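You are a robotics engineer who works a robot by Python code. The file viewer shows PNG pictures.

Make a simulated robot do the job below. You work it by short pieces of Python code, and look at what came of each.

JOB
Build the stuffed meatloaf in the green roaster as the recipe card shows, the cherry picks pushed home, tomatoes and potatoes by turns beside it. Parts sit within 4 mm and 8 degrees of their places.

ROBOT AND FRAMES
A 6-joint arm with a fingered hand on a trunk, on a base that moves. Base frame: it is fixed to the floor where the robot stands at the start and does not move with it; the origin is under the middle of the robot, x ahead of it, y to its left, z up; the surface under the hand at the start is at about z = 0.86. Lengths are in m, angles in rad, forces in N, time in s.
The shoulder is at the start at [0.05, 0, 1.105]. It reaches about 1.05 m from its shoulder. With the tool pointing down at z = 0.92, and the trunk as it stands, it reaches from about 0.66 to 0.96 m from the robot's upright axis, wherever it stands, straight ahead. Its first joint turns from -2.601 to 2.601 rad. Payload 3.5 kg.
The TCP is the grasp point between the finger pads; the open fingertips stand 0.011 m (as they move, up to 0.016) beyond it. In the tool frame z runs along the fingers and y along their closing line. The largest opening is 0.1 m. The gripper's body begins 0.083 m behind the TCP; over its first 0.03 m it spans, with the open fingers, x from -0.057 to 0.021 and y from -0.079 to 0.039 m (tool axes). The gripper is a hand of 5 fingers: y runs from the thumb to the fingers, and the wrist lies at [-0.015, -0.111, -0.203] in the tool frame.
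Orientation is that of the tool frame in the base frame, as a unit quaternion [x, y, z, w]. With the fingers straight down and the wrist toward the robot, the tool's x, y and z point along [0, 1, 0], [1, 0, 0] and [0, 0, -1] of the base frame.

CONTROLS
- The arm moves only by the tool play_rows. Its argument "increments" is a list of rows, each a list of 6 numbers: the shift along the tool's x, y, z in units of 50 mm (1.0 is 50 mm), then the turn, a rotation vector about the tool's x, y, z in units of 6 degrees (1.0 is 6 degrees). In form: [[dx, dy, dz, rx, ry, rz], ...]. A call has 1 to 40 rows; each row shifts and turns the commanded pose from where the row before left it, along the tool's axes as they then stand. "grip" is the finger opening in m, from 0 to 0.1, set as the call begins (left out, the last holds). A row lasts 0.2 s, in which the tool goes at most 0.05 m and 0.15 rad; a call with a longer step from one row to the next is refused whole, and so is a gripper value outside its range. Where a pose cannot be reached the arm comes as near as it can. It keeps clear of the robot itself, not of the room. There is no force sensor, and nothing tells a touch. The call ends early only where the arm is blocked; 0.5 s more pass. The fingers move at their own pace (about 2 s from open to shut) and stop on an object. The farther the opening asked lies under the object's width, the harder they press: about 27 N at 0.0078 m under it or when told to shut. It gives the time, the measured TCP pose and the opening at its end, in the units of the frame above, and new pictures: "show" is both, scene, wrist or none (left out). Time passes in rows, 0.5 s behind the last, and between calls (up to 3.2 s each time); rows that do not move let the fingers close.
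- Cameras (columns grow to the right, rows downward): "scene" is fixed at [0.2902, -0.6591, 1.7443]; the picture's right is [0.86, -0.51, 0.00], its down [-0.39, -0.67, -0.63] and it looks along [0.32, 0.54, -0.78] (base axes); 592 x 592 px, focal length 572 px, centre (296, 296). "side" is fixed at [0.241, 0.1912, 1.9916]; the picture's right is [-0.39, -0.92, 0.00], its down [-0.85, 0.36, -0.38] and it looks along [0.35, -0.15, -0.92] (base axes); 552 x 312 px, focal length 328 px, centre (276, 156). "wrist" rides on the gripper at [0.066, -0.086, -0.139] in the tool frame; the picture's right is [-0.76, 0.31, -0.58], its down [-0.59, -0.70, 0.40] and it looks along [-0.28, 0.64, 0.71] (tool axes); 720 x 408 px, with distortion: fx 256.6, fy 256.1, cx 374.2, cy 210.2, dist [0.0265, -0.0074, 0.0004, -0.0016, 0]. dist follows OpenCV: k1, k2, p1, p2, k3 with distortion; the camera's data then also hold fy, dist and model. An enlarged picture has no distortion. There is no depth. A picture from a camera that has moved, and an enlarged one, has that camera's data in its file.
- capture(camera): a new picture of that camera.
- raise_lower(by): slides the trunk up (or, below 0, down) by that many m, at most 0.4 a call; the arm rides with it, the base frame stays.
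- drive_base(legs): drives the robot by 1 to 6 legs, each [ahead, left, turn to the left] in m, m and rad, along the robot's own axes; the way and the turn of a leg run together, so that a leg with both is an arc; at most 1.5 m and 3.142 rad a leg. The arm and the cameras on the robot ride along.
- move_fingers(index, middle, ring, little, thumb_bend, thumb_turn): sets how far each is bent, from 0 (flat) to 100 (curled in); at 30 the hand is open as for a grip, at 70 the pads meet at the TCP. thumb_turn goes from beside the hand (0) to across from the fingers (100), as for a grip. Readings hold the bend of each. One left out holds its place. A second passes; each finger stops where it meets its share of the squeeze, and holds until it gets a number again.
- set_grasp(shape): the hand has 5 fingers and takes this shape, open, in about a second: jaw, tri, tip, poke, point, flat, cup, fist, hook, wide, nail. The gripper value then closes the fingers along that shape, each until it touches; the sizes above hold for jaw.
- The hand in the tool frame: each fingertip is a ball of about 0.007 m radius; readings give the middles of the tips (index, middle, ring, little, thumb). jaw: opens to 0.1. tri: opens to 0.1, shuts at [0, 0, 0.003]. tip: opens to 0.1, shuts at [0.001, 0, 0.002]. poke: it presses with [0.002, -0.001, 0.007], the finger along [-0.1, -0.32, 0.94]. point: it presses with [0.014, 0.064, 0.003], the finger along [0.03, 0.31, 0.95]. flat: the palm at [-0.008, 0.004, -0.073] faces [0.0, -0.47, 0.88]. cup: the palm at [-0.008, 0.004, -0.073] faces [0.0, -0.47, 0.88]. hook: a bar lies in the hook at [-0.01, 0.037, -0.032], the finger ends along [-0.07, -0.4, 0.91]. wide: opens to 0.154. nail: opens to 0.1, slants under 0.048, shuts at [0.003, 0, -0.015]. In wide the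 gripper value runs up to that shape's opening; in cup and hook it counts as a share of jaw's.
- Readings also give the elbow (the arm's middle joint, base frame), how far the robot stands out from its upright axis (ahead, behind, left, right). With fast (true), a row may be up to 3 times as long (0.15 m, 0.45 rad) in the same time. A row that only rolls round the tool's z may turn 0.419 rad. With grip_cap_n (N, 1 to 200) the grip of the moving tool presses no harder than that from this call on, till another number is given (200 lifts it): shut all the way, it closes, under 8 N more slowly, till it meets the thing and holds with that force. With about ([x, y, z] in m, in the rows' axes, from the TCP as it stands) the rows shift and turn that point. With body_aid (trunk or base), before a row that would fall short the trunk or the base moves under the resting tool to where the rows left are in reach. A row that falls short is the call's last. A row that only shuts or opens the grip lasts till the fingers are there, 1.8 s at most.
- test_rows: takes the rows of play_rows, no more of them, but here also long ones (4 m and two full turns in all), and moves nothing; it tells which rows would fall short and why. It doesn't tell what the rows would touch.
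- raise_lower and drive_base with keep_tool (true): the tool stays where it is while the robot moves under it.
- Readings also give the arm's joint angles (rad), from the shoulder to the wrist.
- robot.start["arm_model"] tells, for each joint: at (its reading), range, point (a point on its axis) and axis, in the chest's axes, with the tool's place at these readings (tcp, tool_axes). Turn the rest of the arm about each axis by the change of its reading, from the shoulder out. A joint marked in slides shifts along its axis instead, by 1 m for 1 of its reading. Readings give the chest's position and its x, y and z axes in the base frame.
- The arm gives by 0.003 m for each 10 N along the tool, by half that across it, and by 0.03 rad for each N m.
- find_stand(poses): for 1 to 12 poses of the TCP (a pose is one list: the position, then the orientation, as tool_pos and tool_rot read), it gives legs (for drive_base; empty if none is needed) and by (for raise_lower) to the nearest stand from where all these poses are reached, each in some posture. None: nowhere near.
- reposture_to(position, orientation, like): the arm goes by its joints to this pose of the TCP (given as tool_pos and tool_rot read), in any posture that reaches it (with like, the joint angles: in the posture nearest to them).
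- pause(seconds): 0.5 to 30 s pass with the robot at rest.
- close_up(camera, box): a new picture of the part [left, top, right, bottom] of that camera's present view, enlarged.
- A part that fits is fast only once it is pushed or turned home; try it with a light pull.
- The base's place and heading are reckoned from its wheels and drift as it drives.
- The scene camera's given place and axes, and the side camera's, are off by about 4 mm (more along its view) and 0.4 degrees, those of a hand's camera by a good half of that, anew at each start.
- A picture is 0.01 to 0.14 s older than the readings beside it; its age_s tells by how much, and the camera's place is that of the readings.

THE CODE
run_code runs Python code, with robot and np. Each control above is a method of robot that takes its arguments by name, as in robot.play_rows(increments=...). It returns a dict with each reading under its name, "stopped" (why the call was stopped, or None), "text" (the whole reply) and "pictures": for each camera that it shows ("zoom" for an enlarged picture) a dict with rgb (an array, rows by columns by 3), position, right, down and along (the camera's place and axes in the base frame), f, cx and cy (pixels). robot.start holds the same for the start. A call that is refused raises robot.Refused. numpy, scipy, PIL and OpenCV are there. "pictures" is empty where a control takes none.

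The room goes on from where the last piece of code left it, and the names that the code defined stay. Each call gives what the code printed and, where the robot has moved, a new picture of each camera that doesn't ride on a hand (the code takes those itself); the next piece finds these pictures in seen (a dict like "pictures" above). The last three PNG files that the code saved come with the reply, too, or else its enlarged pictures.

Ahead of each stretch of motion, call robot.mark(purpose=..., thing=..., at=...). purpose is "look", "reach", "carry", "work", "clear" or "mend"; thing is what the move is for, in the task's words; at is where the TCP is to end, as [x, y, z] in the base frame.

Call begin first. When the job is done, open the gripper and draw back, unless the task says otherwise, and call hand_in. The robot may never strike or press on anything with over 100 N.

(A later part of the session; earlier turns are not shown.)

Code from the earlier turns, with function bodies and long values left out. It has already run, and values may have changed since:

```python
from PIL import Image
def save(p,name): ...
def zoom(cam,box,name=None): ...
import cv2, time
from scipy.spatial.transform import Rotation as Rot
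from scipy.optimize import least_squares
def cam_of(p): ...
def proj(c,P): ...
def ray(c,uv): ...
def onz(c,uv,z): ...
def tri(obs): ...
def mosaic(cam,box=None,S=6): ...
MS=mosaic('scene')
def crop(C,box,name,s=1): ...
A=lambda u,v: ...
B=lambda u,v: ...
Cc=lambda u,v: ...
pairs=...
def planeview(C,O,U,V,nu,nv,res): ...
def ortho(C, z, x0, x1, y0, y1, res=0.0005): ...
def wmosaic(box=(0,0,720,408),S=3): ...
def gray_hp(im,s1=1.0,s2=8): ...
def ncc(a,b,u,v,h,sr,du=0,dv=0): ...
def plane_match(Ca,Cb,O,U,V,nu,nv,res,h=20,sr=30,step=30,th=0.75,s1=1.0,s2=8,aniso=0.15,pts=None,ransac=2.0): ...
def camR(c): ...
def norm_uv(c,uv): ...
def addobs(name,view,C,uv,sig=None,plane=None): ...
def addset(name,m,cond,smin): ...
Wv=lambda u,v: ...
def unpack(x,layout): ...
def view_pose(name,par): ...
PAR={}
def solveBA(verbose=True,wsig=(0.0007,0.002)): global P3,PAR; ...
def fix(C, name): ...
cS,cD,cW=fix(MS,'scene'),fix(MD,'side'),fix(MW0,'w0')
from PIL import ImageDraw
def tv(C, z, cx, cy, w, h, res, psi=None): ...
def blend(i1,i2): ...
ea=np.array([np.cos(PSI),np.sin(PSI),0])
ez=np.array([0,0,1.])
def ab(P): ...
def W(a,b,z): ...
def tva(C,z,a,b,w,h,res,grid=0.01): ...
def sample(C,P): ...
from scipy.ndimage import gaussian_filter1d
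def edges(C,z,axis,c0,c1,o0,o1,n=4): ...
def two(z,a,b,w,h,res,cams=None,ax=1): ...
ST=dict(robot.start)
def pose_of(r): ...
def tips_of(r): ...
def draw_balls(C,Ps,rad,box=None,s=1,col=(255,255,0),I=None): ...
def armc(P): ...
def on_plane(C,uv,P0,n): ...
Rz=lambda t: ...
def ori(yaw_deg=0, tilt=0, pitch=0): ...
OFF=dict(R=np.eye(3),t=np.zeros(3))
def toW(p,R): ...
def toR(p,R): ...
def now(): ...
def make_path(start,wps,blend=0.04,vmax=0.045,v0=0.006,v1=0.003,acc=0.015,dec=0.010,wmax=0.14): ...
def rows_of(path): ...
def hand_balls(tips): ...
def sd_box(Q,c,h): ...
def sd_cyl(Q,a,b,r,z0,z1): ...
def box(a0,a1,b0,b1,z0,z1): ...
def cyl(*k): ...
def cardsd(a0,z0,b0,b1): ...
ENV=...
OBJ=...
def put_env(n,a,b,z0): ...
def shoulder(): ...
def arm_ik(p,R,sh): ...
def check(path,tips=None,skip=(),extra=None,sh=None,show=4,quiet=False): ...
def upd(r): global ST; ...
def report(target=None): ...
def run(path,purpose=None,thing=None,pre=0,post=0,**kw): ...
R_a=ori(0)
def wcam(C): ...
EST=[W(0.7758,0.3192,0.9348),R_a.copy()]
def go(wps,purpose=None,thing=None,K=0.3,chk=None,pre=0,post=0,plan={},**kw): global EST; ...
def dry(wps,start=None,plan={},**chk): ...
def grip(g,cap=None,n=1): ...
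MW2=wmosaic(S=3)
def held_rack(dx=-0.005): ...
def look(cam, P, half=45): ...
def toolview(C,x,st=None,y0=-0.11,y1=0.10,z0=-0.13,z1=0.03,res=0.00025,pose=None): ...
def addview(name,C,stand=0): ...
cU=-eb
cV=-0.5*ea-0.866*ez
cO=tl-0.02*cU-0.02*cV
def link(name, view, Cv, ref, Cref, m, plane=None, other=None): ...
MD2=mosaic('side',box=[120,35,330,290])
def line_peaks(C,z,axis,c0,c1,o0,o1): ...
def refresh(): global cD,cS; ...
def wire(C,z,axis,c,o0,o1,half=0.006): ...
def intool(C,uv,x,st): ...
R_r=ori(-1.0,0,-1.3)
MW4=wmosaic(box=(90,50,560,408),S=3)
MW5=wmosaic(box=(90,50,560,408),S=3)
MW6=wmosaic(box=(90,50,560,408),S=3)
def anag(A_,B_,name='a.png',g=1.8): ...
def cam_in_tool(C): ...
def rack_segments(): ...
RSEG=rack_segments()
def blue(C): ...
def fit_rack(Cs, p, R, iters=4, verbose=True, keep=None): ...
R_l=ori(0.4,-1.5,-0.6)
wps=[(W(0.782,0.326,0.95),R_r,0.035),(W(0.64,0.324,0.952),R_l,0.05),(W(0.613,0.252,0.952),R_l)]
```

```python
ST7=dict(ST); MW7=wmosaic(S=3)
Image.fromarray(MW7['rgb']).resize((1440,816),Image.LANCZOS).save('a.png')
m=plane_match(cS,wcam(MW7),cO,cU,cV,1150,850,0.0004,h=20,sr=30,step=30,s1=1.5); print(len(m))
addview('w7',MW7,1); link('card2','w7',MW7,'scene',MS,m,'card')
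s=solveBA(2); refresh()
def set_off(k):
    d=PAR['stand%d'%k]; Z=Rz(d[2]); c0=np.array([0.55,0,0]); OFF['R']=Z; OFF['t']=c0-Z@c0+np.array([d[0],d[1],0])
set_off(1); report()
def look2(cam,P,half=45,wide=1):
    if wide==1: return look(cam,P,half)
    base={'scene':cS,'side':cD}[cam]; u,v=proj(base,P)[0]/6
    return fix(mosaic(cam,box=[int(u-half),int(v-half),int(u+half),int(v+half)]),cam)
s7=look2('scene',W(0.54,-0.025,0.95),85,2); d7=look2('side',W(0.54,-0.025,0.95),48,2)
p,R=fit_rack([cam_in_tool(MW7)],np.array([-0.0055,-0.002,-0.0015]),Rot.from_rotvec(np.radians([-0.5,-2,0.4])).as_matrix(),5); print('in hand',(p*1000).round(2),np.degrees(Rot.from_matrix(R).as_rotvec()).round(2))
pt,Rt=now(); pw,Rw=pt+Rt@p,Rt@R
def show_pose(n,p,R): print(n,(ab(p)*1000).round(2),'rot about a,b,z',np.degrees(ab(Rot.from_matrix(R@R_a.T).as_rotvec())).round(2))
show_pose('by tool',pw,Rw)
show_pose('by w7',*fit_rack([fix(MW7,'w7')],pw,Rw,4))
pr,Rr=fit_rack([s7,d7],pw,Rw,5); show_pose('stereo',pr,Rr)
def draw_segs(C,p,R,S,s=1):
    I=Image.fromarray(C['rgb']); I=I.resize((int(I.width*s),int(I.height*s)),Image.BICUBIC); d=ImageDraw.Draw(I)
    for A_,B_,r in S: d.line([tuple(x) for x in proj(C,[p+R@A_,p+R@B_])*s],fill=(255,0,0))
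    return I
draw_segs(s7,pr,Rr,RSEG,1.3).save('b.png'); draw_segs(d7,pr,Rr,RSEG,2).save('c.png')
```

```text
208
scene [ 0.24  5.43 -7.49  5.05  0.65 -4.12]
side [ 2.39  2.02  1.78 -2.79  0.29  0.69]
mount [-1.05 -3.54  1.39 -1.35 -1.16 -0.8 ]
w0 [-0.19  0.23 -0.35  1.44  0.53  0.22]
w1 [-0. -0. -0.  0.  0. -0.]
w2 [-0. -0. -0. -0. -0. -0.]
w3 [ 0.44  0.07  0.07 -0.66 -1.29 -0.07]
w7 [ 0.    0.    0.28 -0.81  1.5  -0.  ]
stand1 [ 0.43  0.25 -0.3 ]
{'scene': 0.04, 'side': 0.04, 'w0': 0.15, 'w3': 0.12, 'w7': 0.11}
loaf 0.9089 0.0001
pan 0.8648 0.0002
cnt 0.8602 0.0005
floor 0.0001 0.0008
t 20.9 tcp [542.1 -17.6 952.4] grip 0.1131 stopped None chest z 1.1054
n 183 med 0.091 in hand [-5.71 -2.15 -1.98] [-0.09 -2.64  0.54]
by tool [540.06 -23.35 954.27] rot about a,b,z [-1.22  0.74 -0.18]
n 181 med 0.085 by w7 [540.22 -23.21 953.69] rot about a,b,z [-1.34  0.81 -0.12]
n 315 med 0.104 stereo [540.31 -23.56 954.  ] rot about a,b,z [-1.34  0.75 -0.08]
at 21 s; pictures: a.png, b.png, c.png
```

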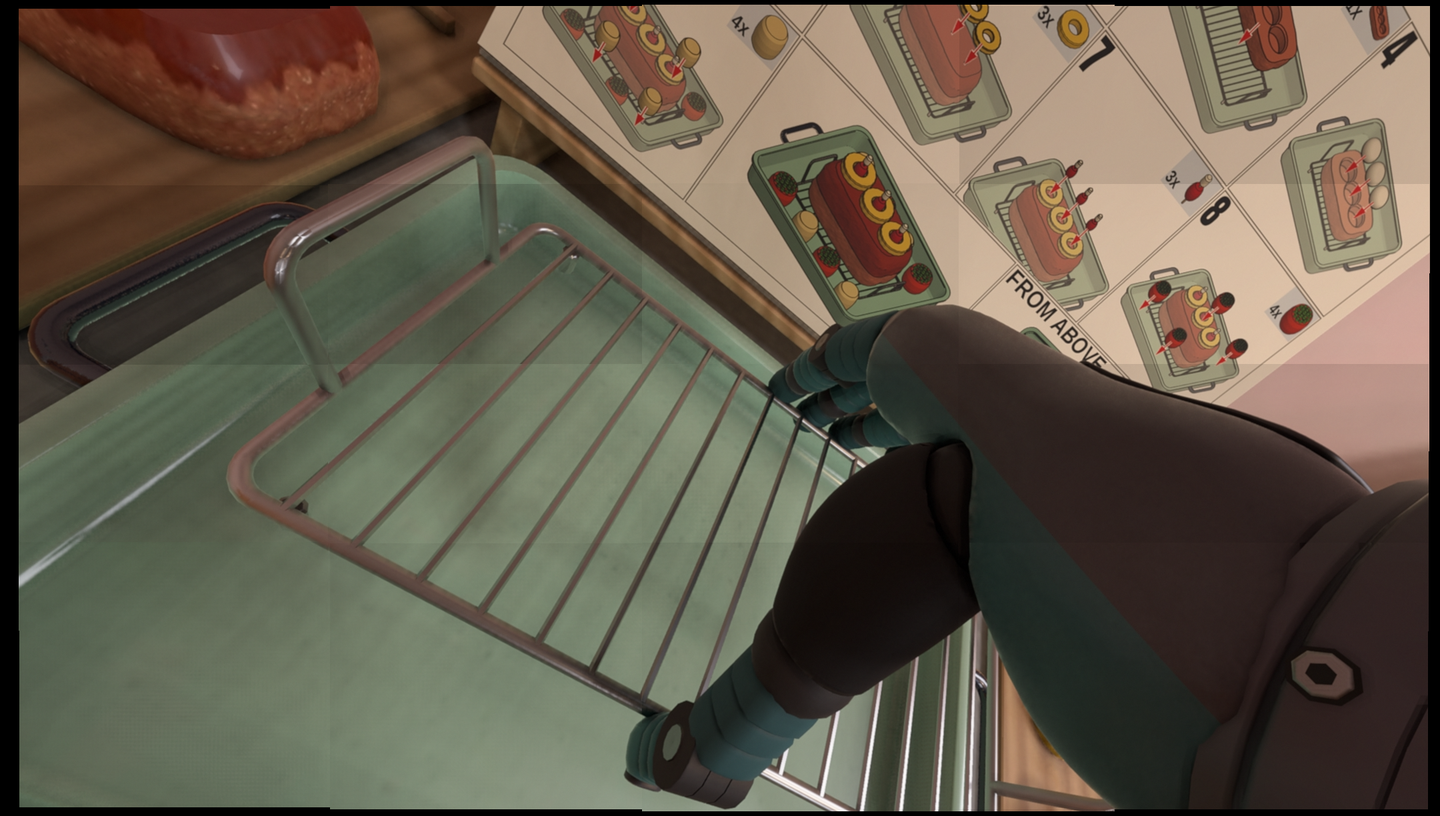

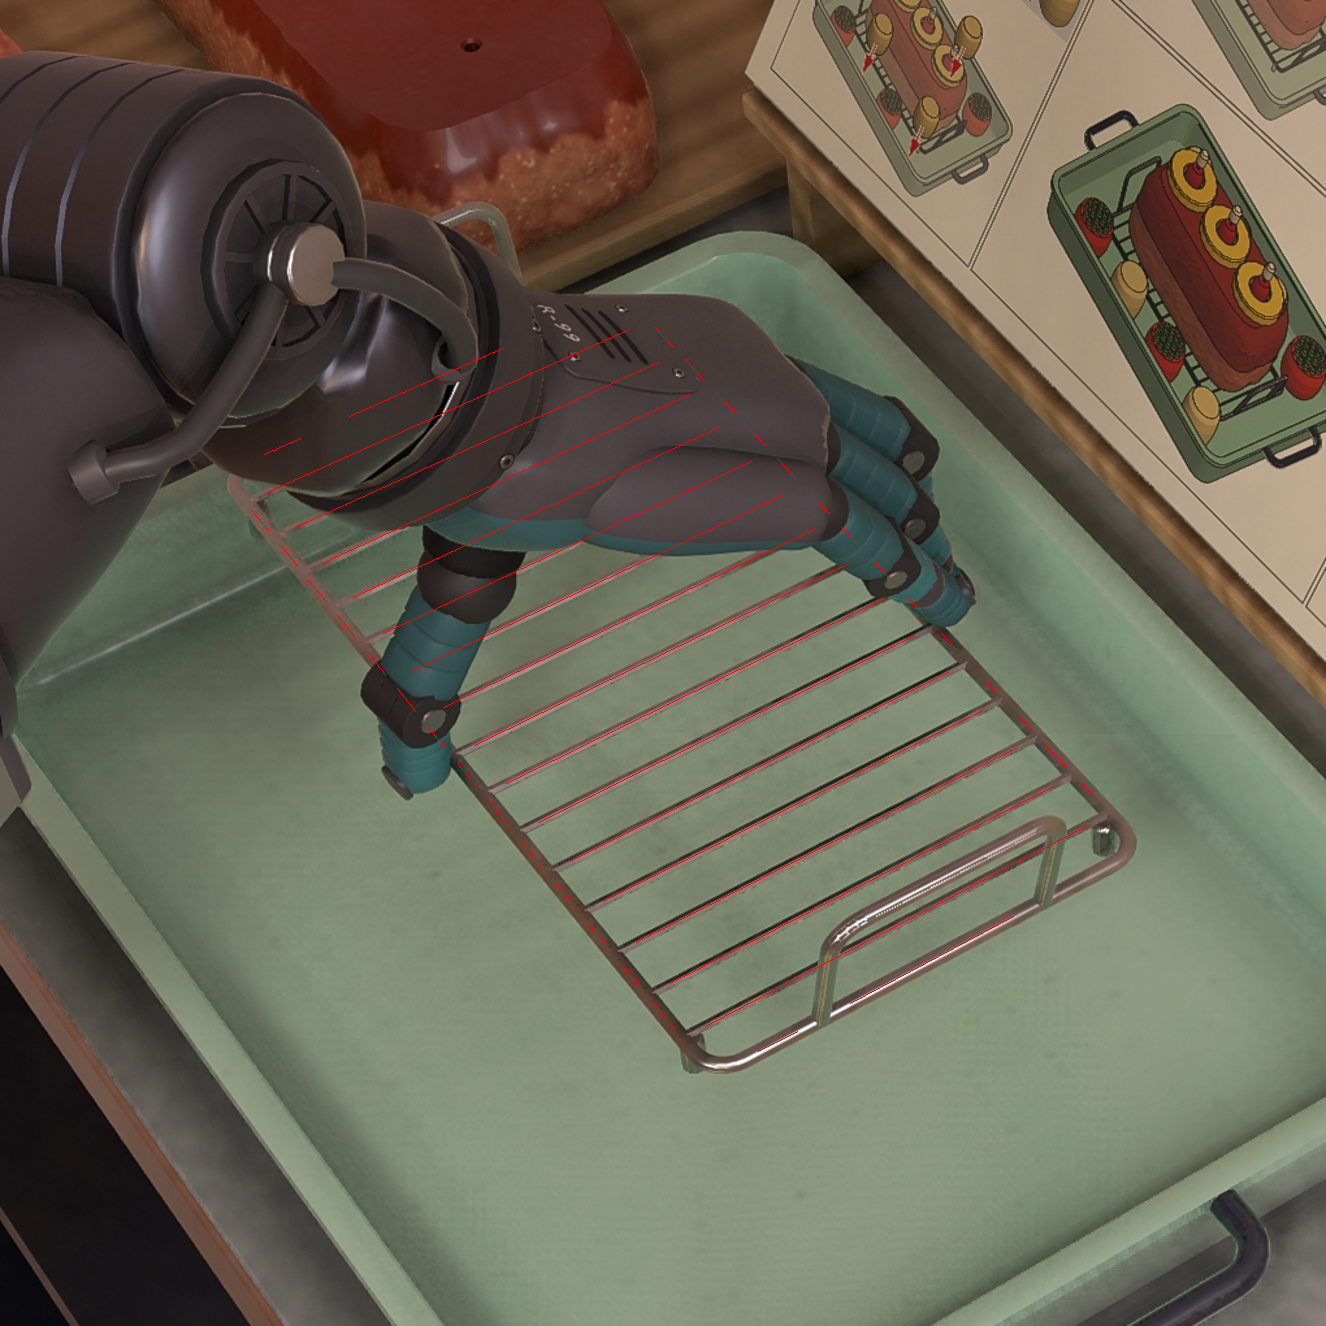

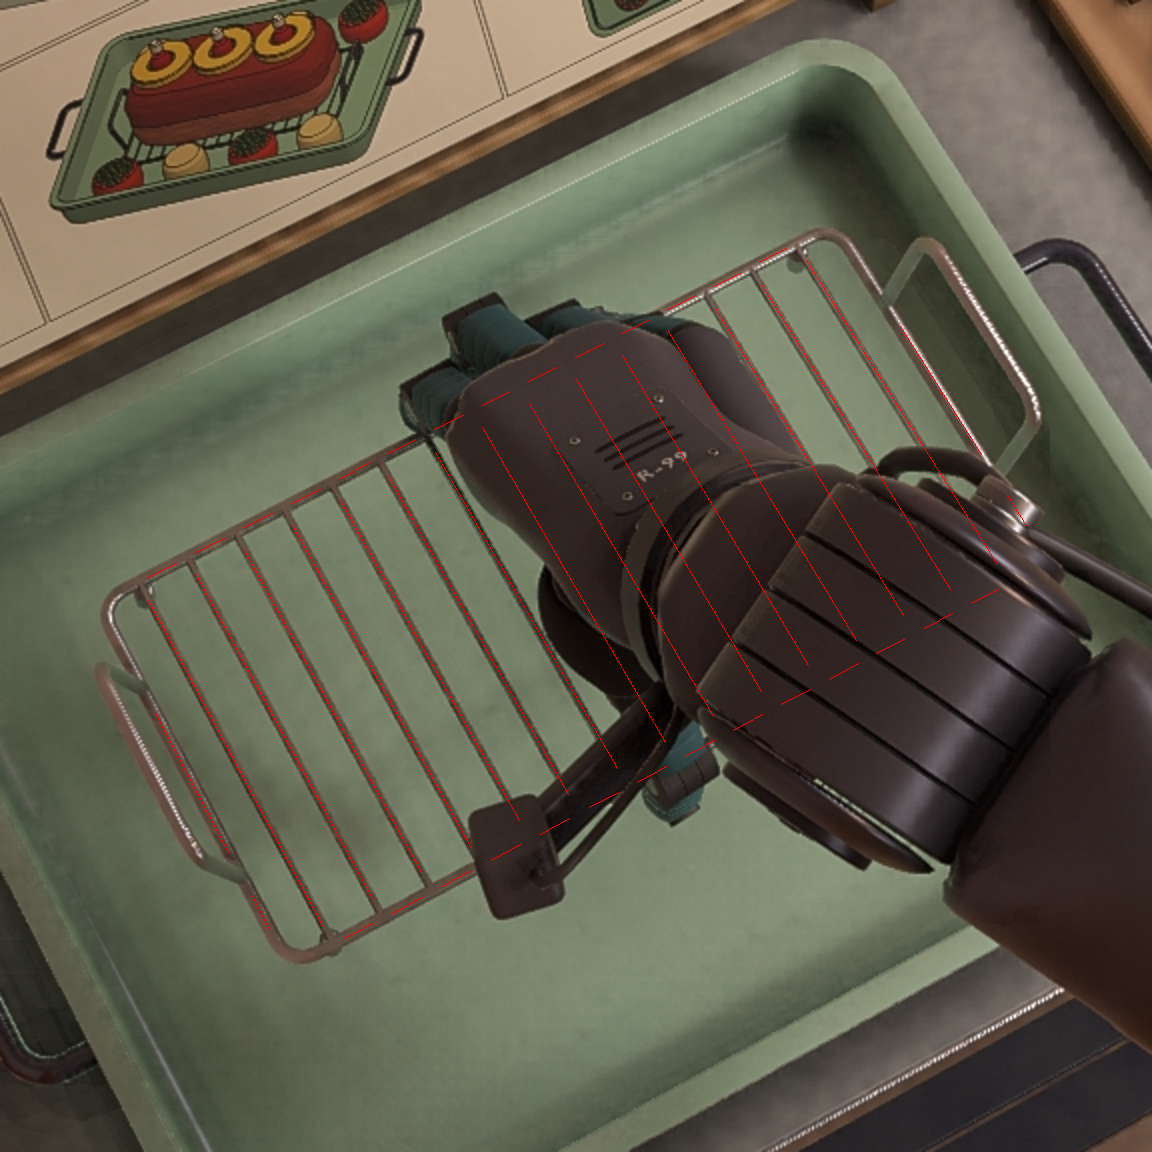

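```python
old={'hole_m':[0.6029,0.3651,0.9142],'pick2':[0.4888,-0.3477,0.9294],'ring2':[0.5676,-0.3397,0.883],'pot4':[0.8698,-0.3985,0.9085],'cav_m':[0.4508,0.3594,0.9058],'egg2':[0.7827,-0.2441,0.8905],'card_br':[0.7033,-0.1803,0.9231]}
for k,o in old.items():
    P,e=tri([(cS,pairs[k][0]),(cD,pairs[k][1])]); print(k,(ab(P-np.array(o))*1000).round(2))
cD2=fix(MD2,'side'); ZR=0.9008
fl=lambda L:[(float(a),b) for a,b in L]
for nm,C in (('S',cS),('D',cD)):
    for o in ((-0.16,-0.13),(-0.06,-0.03)):
        print(nm,'far',o,fl(edges(C,ZR,'a',0.66,0.68,*o,2)),'near',fl(edges(C,ZR,'a',0.395,0.42,*o,3)))
    print(nm,'left',fl(edges(C,ZR,'b',0.135,0.155,0.43,0.46,3)),'right',fl(edges(C,ZR,'b',-0.205,-0.185,0.43,0.46,3)))
print('D2 far',fl(edges(cD2,ZR,'a',0.66,0.68,0.07,0.1,2)),'left',fl(edges(cD2,ZR,'b',0.135,0.155,0.61,0.64,3)))
```

```text
hole_m [-0.52  0.29  0.95]
pick2 [0.97 0.43 0.5 ]
ring2 [1.   0.64 0.6 ]
pot4 [1.03 1.26 0.9 ]
cav_m [-0.49 -0.01  0.79]
egg2 [0.76 1.02 0.95]
card_br [0.53 0.81 0.86]
S far (-0.16, -0.13) [(665.3, 1.3), (674.7, 20.6)] near [(404.2, 19.0), (405.1, 8.6), (413.8, 10.0)]
S far (-0.06, -0.03) [(666.5, 1.5), (674.5, 18.5)] near [(404.0, 18.4), (404.9, 7.1), (413.7, 9.7)]
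S left [(139.9, 7.3), (140.7, 6.6), (149.5, 17.9)] right [(-202.3, 5.9), (-191.7, 13.5), (-189.6, 1.6)]
D far (-0.16, -0.13) [(665.6, 7.6), (674.8, 11.8)] near [(404.7, 13.8), (413.9, 12.5), (415.2, 1.5)]
D far (-0.06, -0.03) [(665.5, 7.6), (674.6, 10.2)] near [(404.5, 14.6), (405.9, 1.1), (413.8, 8.4)]
D left [(141.2, 5.7), (142.4, 1.2), (149.5, 18.0)] right [(-199.9, 7.2), (-198.8, 1.7), (-191.6, 8.4)]
D2 far [(666.2, 2.5), (674.5, 10.2)] left [(138.9, 2.6), (142.0, 1.0), (149.9, 17.3)]
at 21 s; pictures: none, as the robot has not moved
```

```python
RC=np.array([0.5396,-0.0252]); RYAW=0.14; ZF=0.8648; ZB=0.8728
for n,(a,b) in list(OBJ.items()): OBJ[n]=(a+0.0002-0.0022*b,b-0.001+0.0027*a)
for n,(a,b) in OBJ.items():
    if n!='rack': put_env(n,a,b,0.890 if n.startswith('pick') else ZB)
ENV['pan floor']=box(0.41,0.67,-0.2,0.15,0.86,ZF); ENV['boardL']=box(0.41,0.858,0.195,0.44,0.86,ZB); ENV['boardR']=box(0.421,0.859,-0.513,-0.268,0.86,ZB)
def RP(u,v,z):
    # u: across the roaster (away from the robot), v: along it (to the left)
    t=np.radians(RYAW); return W(RC[0]+u*np.cos(t)-v*np.sin(t),RC[1]+u*np.sin(t)+v*np.cos(t),z)
EST=list(now())
def moved(p_now,R_now,p_to,R_to):
    # tool pose that takes the held thing from its present pose to the wanted one
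    dR=R_to@R_now.T; return p_to+dR@(EST[0]-p_now),dR@EST[1]
pT,RT=moved(pr,Rr,RP(0,0,ZF+0.0118),ori(RYAW)); show_pose('tcp',pT,RT)
wps=[(pT+0.03*ez,RT,0.02),(pT,RT)]
dry(wps)
go(wps,'carry','rack',plan=dict(vmax=0.02,acc=0.006,dec=0.004,v1=0.0015))
robot.mark(purpose='clear',thing='rack',at=[float(v) for v in toR(*EST)[0].round(4)])
grip(0.134)
s8=look2('scene',W(0.54,-0.025,0.877),80,2); d8=look2('side',W(0.54,-0.025,0.877),45,2)
pr,Rr=fit_rack([s8,d8],RP(0,0,ZF+0.0118),ori(RYAW),5); show_pose('stereo',pr,Rr)
draw_segs(s8,pr,Rr,RSEG,1.2).save('a.png')
```

```text
tcp [541.43 -19.17 875.17] rot about a,b,z [2.75 0.08 0.59]
rows 5 reach 0.504..0.513 j5 1.10 | pan floor-middle 2.4@5; counter-middle 7.2@5; pan far-ring 50.8@3; pan near-thumb 52.2@4
t 22.7 tcp [540.8 -19.9 873.5] grip 0.1135 err mm [-0.6 -0.7 -1.7] deg [ 0.17 -0.05 -0.08] stopped None chest z 1.1054
t 24.1 tcp [541.  -19.6 873.4] grip 0.1341 err mm [-0.3 -0.2 -1.3] deg [ 0.12 -0.03 -0.05] stopped None chest z 1.1054
  tips [[7.0, 72.2, -11.5], [-10.8, 73.5, -6.8], [-28.1, 74.7, -11.2], [-43.6, 68.6, -32.9], [-0.2, -76.2, -7.1]] [19.0, 20.0, 18.0, 8.0, 0.0, 100.0]
n 257 med 0.116 stereo [539.33 -25.63 876.45] rot about a,b,z [ 0.01  0.21 -0.01]
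at 24 s; pictures: scene, side, a.png
```

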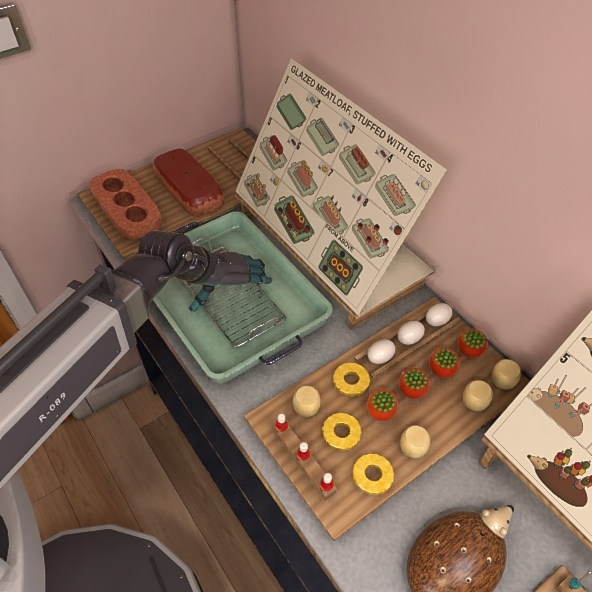

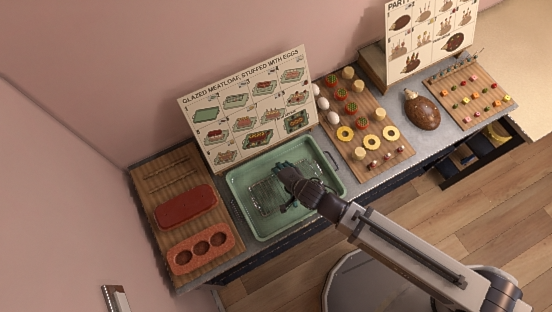

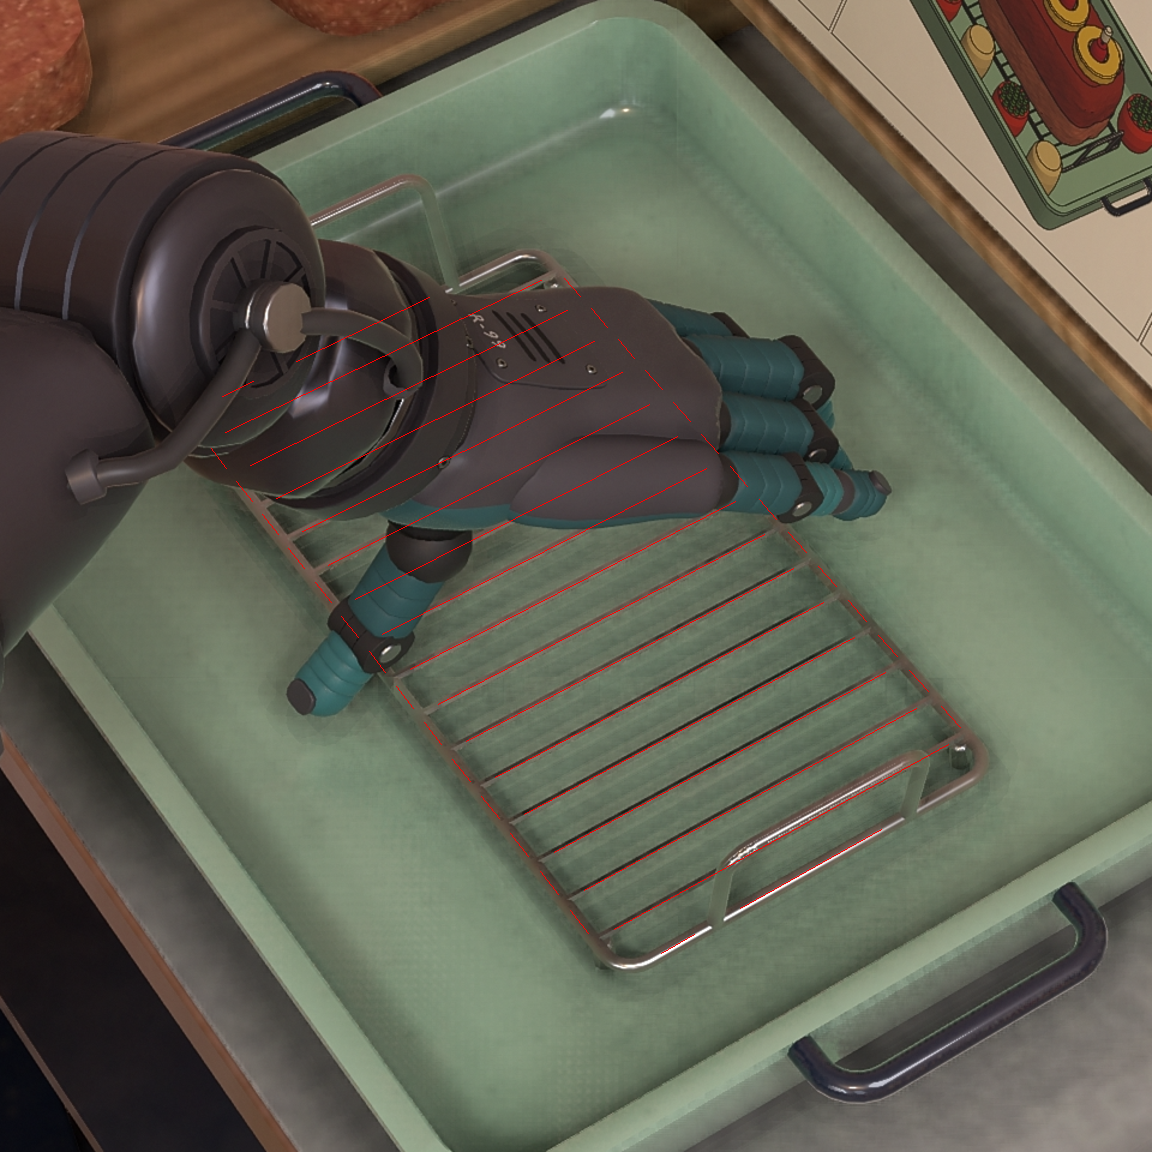

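```python
put_env('rack',0.5393,-0.0256,ZF); DONE={'rack':(pr,Rr)}
a,b=OBJ['bottom']; print(a,b)
R_b=ori(0.14)
wps=[(W(0.541,-0.0195,0.965),ori(0.3),0.05),(W(a,b+0.005,0.965),R_b,0.05),(W(a,b+0.005,0.891),R_b)]
lst,d0,d1,j=dry(wps,show=6)
assert lst[0][1][0]>0.001 and d0>0.485 and d1<0.805
go(wps,'reach','lower half of the meatloaf',plan=dict(dec=0.007))
grip(0.082)
ST9=dict(ST); MW9=wmosaic(box=(90,50,560,408),S=3); c9=wcam(MW9)
draw_balls(c9,tips_of(ST9),[0.007]*4+[0.0085]).save('a.png')
s9=look('scene',W(a,b,0.91),50); Image.fromarray(s9['rgb']).resize((1000,1000),Image.BICUBIC).save('b.png')
```

```text
0.48070194 0.31759924
rows 14 reach 0.505..0.697 j5 1.29 | rack-thumb 6.1@0; pan floor-thumb 8.5@0; bottom-thumb 13.1@14; counter-thumb 13.3@0; boardL-thumb 17.4@14; top-ring 22.2@13
t 27.5 tcp [481.6 322.3 888.9] grip 0.1340 err mm [ 0.9 -0.3 -2.1] deg [0.   0.   0.28] stopped None chest z 1.1042
t 29.2 tcp [480.6 322.4 891.2] grip 0.0971 err mm [-0.4 -0.1  0.8] deg [0.1  0.4  0.36] stopped None chest z 1.1042
  tips [[5.2, 50.4, 1.3], [-11.3, 47.0, 3.5], [-26.9, 51.8, 2.0], [-44.0, 48.1, -16.4], [0.2, -58.6, 1.4]] [35.0, 38.0, 34.0, 37.0, 32.0, 98.0]
at 29 s; pictures: scene, side, a.png, b.png
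```

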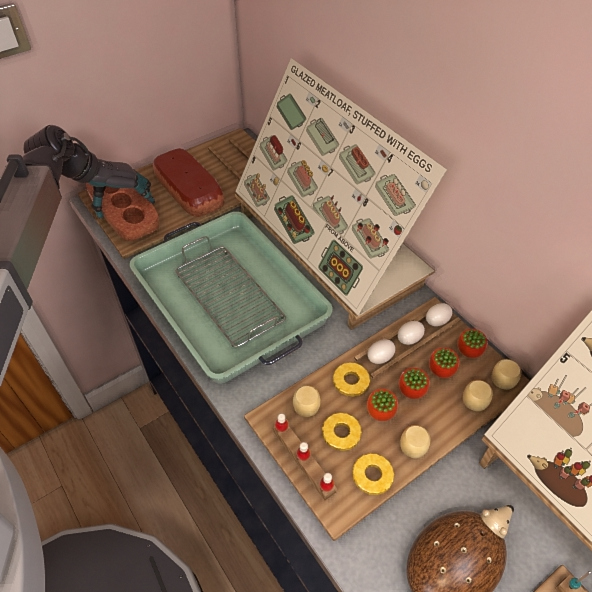

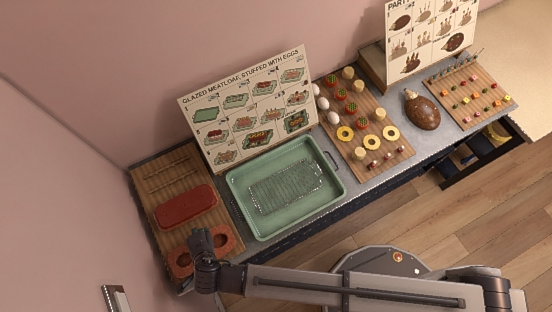

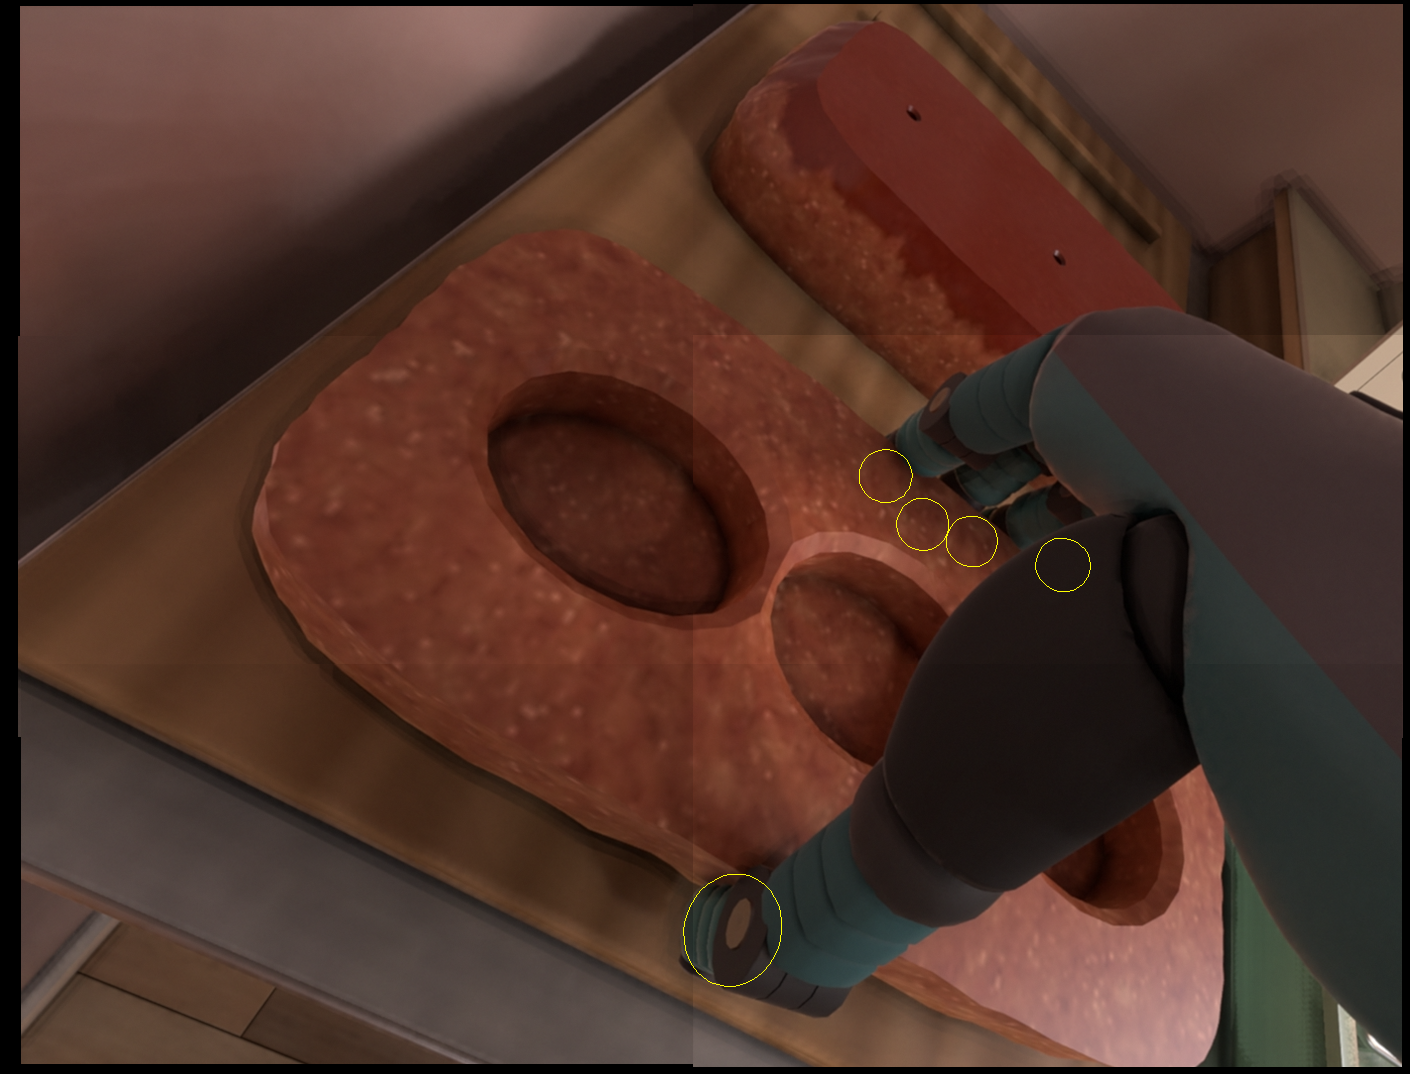

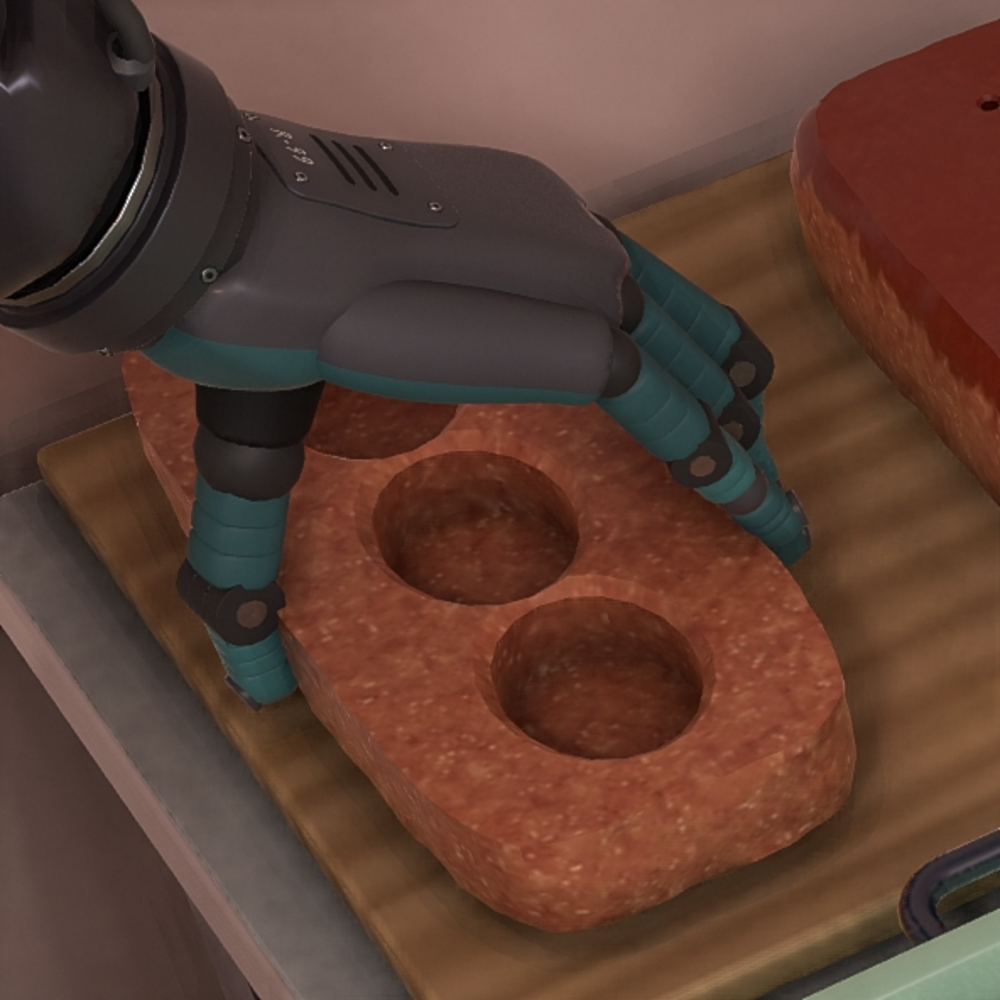

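```python
def objview(C,p,R,w,h,res):
    # object axes: x along its length (to the left), y away from the robot, z down
    return planeview(C,p+R[:,0]*w/2+R[:,1]*h/2,-R[:,0],-R[:,1],int(round(w/res)),int(round(h/res)),res)
def track(T,Cs,p,R,iters=3,sr=(20,6,4),th=0.6,verbose=True,prior=None):
    w,h,res=T['w'],T['h'],T['res']
    for it in range(iters):
        X=[];Q=[];O=[];cnt=[]
        for C in Cs:
            b=gray_hp(objview(C,p,R,w,h,res),T['s1'],T['s2']); n=0
            for u,v in T['pts']:
                r=ncc(T['im'],b,u,v,T['hh'],sr[min(it,len(sr)-1)])
                if r and r[2]>th:
                    X.append([w/2-(u+.5)*res,h/2-(v+.5)*res,0]); Q.append(p+R@np.array([w/2-(r[0]+.5)*res,h/2-(r[1]+.5)*res,0])); O.append(C['position']); n+=1
            cnt.append(n)
        X,Q,O=map(np.array,(X,Q,O)); D=Q-O; D/=np.linalg.norm(D,axis=1)[:,None]
        f=lambda x:np.r_[np.cross(p+x[:3]+X@(Rot.from_rotvec(x[3:]).as_matrix()@R).T-O,D).ravel()*1000,x[3:]*(prior or 0.1)]
        s=least_squares(f,np.zeros(6),loss='cauchy',f_scale=0.5 if it==0 else 0.15,x_scale=[0.001]*3+[0.01]*3)
        p,R=p+s.x[:3],Rot.from_rotvec(s.x[3:]).as_matrix()@R
    if verbose: print('n',cnt,'med',np.median(np.abs(s.fun)).round(3),end=' ')
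    return p,R
a,b=OBJ['bottom']; pB0,RB0=W(a,b,0.9089),ori(0.14)
res=0.0004; w,h=0.25,0.13
im=objview(cD,pB0,RB0,w,h,res)
pts=[]
for u in range(0,int(w/res),14):
    for v in range(0,int(h/res),14):
        x,y=w/2-u*res,h/2-v*res
        if (abs(x)/0.101)**4+(abs(y)/0.043)**4<1 and all(((x-k)/0.036)**2+(y/0.029)**2>1 for k in(-0.06,0,0.06)): pts.append((u,v))
TB=dict(im=gray_hp(im,1.2,5),w=w,h=h,res=res,s1=1.2,s2=5,hh=14,pts=pts); print(len(pts))
I=Image.fromarray(objview(cD,pB0,RB0,w,h,0.0002)); dd=ImageDraw.Draw(I)
for k in (-0.06,0,0.06): dd.ellipse([(w/2+k-0.031)/0.0002,(h/2-0.024)/0.0002,(w/2+k+0.031)/0.0002,(h/2+0.024)/0.0002],outline=(255,255,0))
dd.rectangle([(w/2-0.1075)/0.0002,(h/2-0.048)/0.0002,(w/2+0.1075)/0.0002,(h/2+0.048)/0.0002],outline=(255,255,0)); I.save('b.png')
show_pose('at grip, scene+wrist',*track(TB,[s9,c9],pB0,RB0))
pt,Rt=toW(*pose_of(ST9)); ph,Rh=track(TB,[cam_in_tool(MW9)],Rt.T@(pB0-pt),Rt.T@RB0); print('in hand',(ph*1000).round(2),np.degrees(Rot.from_matrix(Rh).as_rotvec()).round(2))
ENV.pop('bottom')
go([(EST[0]+0.018*ez,EST[1])],'carry','lower half of the meatloaf',plan=dict(vmax=0.008,v0=0.002,acc=0.002,v1=0.006)); print(ST['fingertips'])
MW10=wmosaic(box=(120,80,520,408),S=3)
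ph,Rh=track(TB,[cam_in_tool(MW10)],ph,Rh); print('in hand',(ph*1000).round(2),np.degrees(Rot.from_matrix(Rh).as_rotvec()).round(2))
Image.fromarray(MW10['rgb']).save('a.png')
```

```text
227
n [114, 108] med 0.063 at grip, scene+wrist [474.08 318.89 908.16] rot about a,b,z [ 0.65 -0.53  0.96]
n [129] med 0.025 in hand [ -4.16  -7.13 -16.92] [-0.47 -0.07 -0.31]
t 30.5 tcp [480.6 323.8 906.4] grip 0.0965 err mm [-0.3  1.4 -2. ] deg [0.   0.   0.28] stopped None chest z 1.1042
[[0.0058, 0.052, 0.0003], [-0.01, 0.0463, 0.0038], [-0.0282, 0.0509, 0.0019], [-0.0423, 0.0465, -0.0171], [0.0021, -0.0583, 0.0016]]
n [128] med 0.026 in hand [ -3.54  -7.27 -16.36] [-0.69 -0.06  0.77]
at 30 s; pictures: scene, side, b.png, a.png
```

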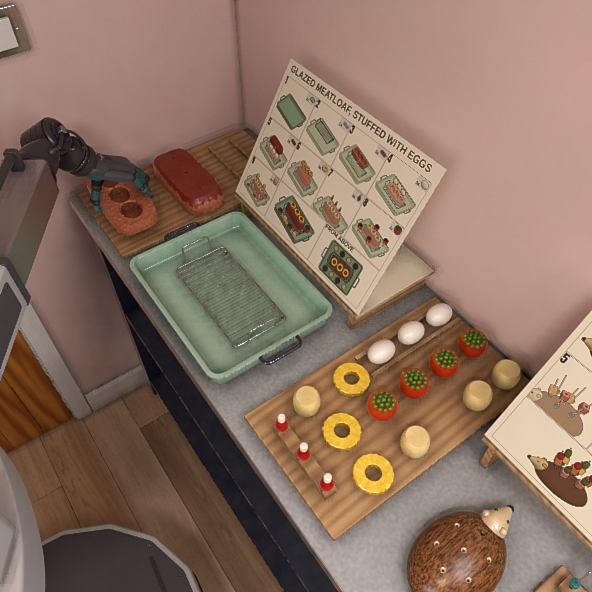

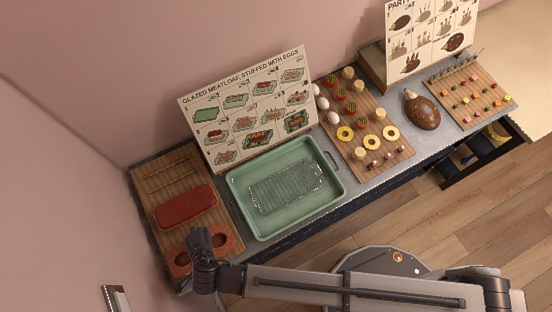

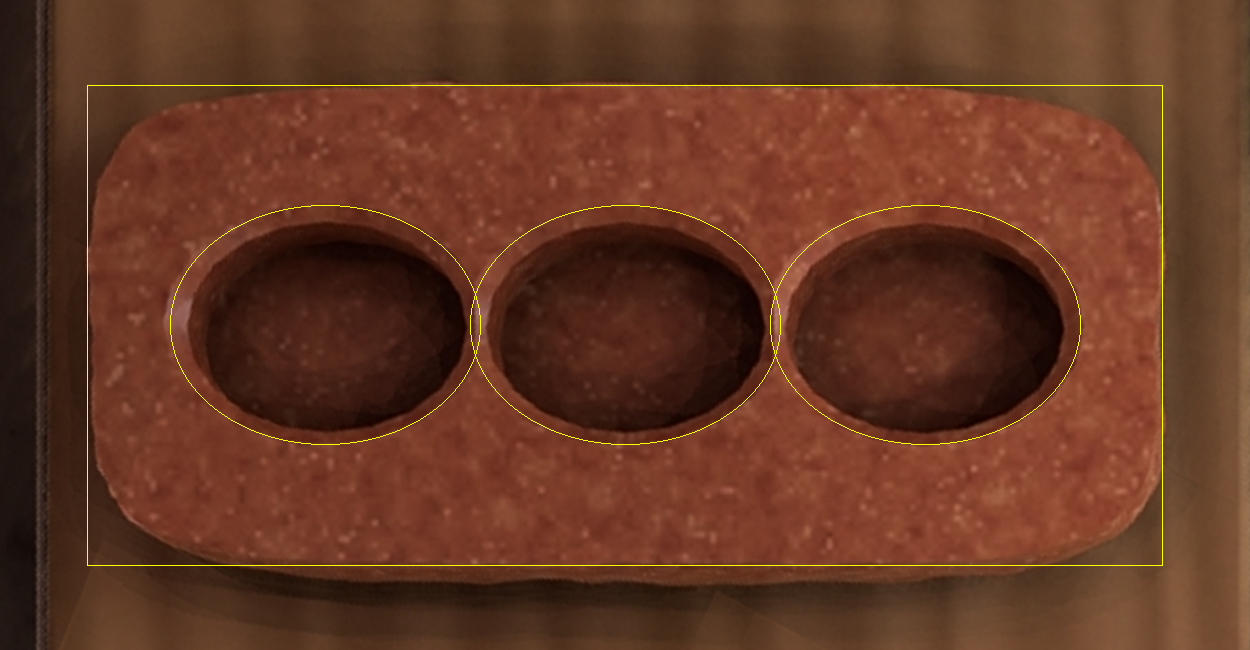

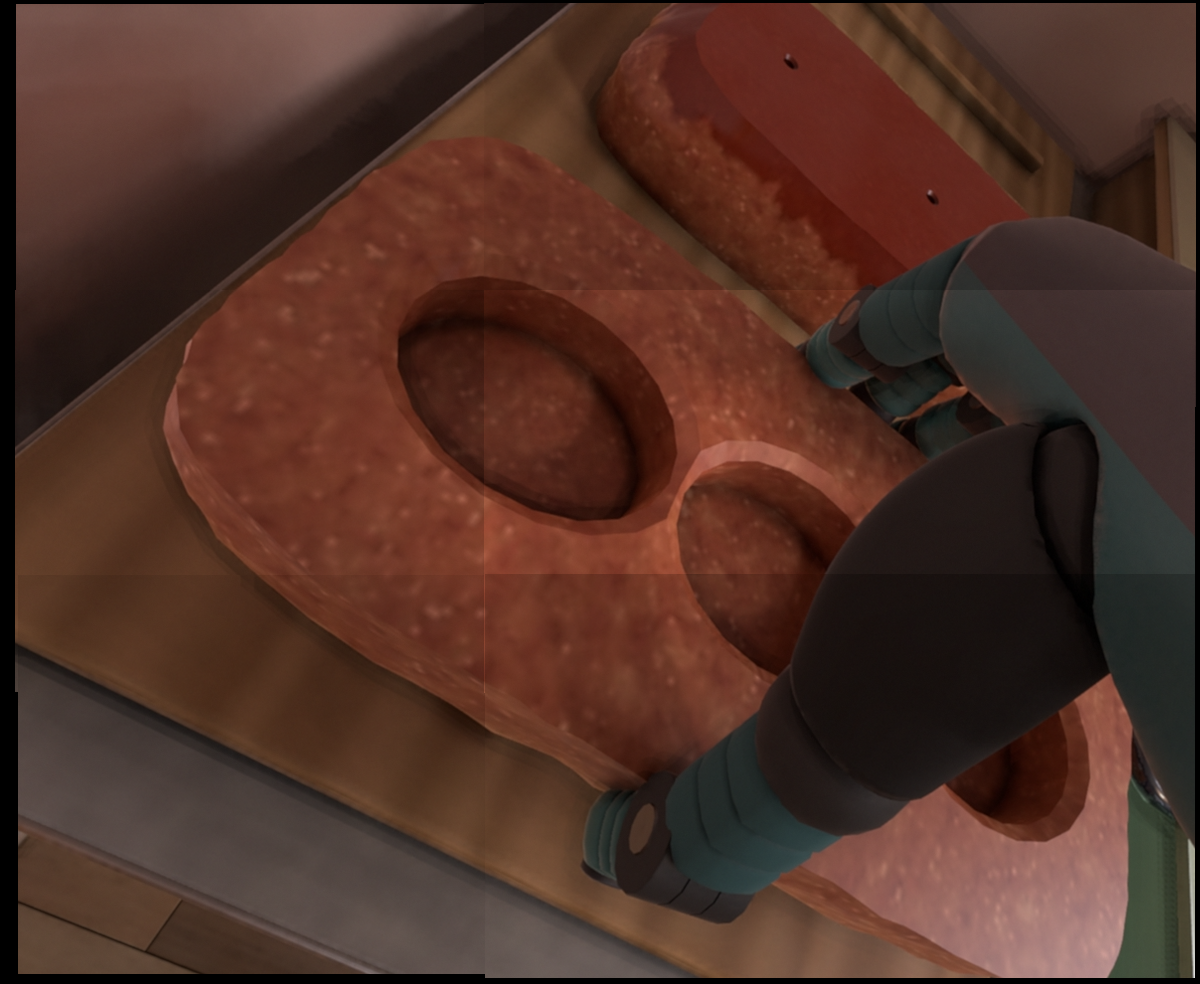

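```python
def tool_for(p_obj,R_obj,ph,Rh):
    R=R_obj@Rh.T; return p_obj-R@ph,R
def held_loaf(ph,Rh,h):
    E=[np.r_[ph+Rh@np.array([x,y,z]),0.002] for z in (0,h-0.002) for x,y in [(x,y) for x in np.linspace(-0.085,0.085,7) for y in (-0.046,0.046)]+[(x,y) for x in(-0.106,0.106) for y in(-0.025,0,0.025)]]
    return np.array(E)
ZRK=0.8778  # top of the rack's wires
pT,RT=tool_for(RP(0,0,ZRK+0.036+0.018),ori(RYAW),ph,Rh); show_pose('tcp',pT,RT)
p1=EST[0].copy(); p1[2]=0.972; p1+=0.01*ea; p2=pT.copy(); p2[2]=0.972
wps=[(p1,EST[1],0.05),(p2,RT,0.035),(pT,RT)]
pl=dict(vmax=0.04,v0=0.006,acc=0.008,dec=0.007)
lst,d0,d1,j=dry(wps,plan=pl,extra=held_loaf(ph,Rh,0.036),show=6)
assert lst[0][1][0]>0.005 and d0>0.485
go(wps,'carry','lower half of the meatloaf',plan=pl); print(ST['fingertips'])
MW11=wmosaic(S=3); ST11=dict(ST)
ph,Rh=track(TB,[cam_in_tool(MW11)],ph,Rh); print('in hand',(ph*1000).round(2),np.degrees(Rot.from_matrix(Rh).as_rotvec()).round(2))
pw,Rw=EST[0]+EST[1]@ph,EST[1]@Rh; show_pose('by tool',pw,Rw)
s_=look2('scene',pw,70,2); d_=look2('side',pw,42,2)
pw,Rw=track(TB,[s_,d_],pw,Rw); show_pose('stereo',pw,Rw)
Image.fromarray(s_['rgb']).save('a.png')
```

```text
tcp [546.61 -21.53 915.36] rot about a,b,z [0.06 0.69 0.91]
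rows 16 reach 0.514..0.699 j5 1.29 | handleL-held 6.8@14; handleR-held 8.3@14; boardL-held 14.7@0; rack-held 17.0@16; counter-held 27.5@0; pan floor-held 31.0@16
t 34.2 tcp [545.3 -21.7 914.4] grip 0.0951 err mm [-1.3 -0.2 -1. ] deg [-0.02  0.12 -0.24] stopped None chest z 1.1051
[[0.0058, 0.052, 0.0003], [-0.01, 0.0463, 0.0038], [-0.0271, 0.0522, 0.002], [-0.0432, 0.0473, -0.0169], [0.0011, -0.0577, 0.0021]]
n [127] med 0.022 in hand [ -4.01  -7.35 -16.11] [-0.56 -0.12  0.07]
by tool [539.13 -25.7  931.27] rot about a,b,z [-0.06  0.16  0.77]
n [116, 98] med 0.015 stereo [538.24 -26.96 932.09] rot about a,b,z [-0.14  0.47  0.61]
at 34 s; pictures: scene, side, a.png
```

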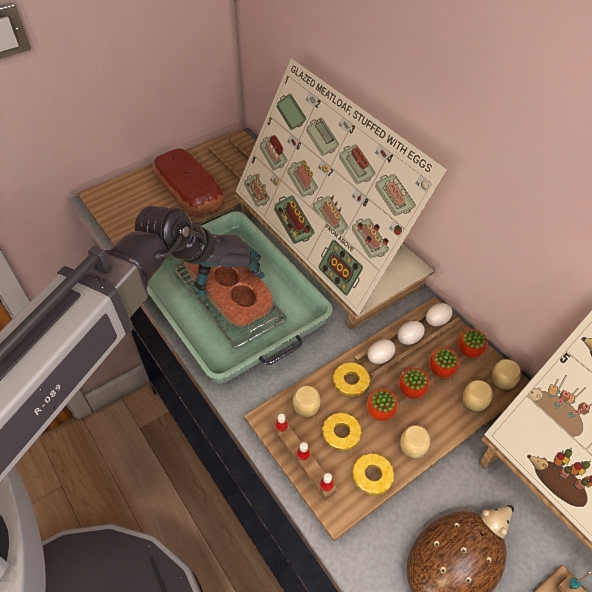

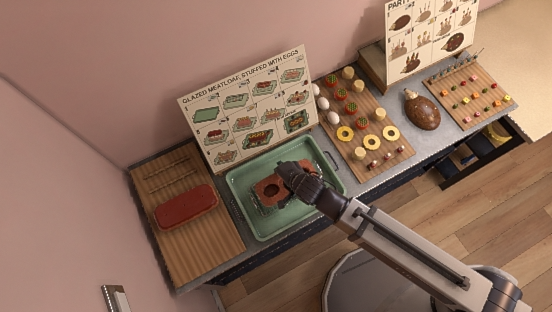

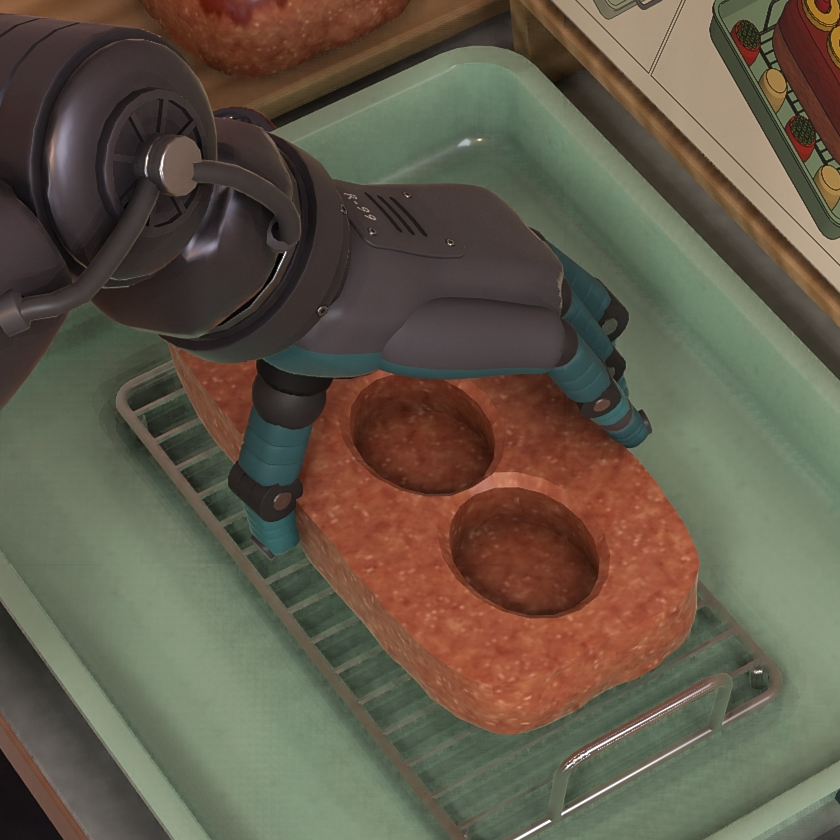

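```python
pT,RT=moved(pw,Rw,RP(0,-0.0002,ZRK+0.036-0.0004),ori(RYAW))
go([(pT+0.008*ez,RT,0.005),(pT,RT)],'carry','lower half of the meatloaf',plan=dict(vmax=0.008,v0=0.004,acc=0.004,dec=0.002,v1=0.0015))
robot.mark(purpose='clear',thing='lower half of the meatloaf',at=[float(v) for v in toR(*EST)[0].round(4)])
grip(0.12)
s_=look2('scene',pw,70,2); d_=look2('side',pw,42,2)
pB,RB=track(TB,[s_,d_],RP(0,0,ZRK+0.036),ori(RYAW)); show_pose('stereo',pB,RB)
Image.fromarray(s_['rgb']).save('a.png')
```

```text
t 35.3 tcp [546.8 -20.1 897.1] grip 0.0951 err mm [-0.9 -0.1  0.6] deg [-0.02 -0.1   0.22] stopped None chest z 1.1051
t 37.0 tcp [546.4 -20.6 896.9] grip 0.1191 err mm [-1.1 -0.5  0.2] deg [-0.01 -0.07  0.15] stopped None chest z 1.1051
  tips [[5.7, 64.8, -6.3], [-11.1, 66.9, -1.9], [-26.4, 66.8, -6.7], [-42.8, 62.4, -27.3], [-0.2, -68.5, -2.0]] [25.0, 24.0, 24.0, 18.0, 0.0, 100.0]
n [115, 105] med 0.016 stereo [540.5  -24.94 913.76] rot about a,b,z [0.   0.03 0.44]
at 37 s; pictures: scene, side, a.png
```

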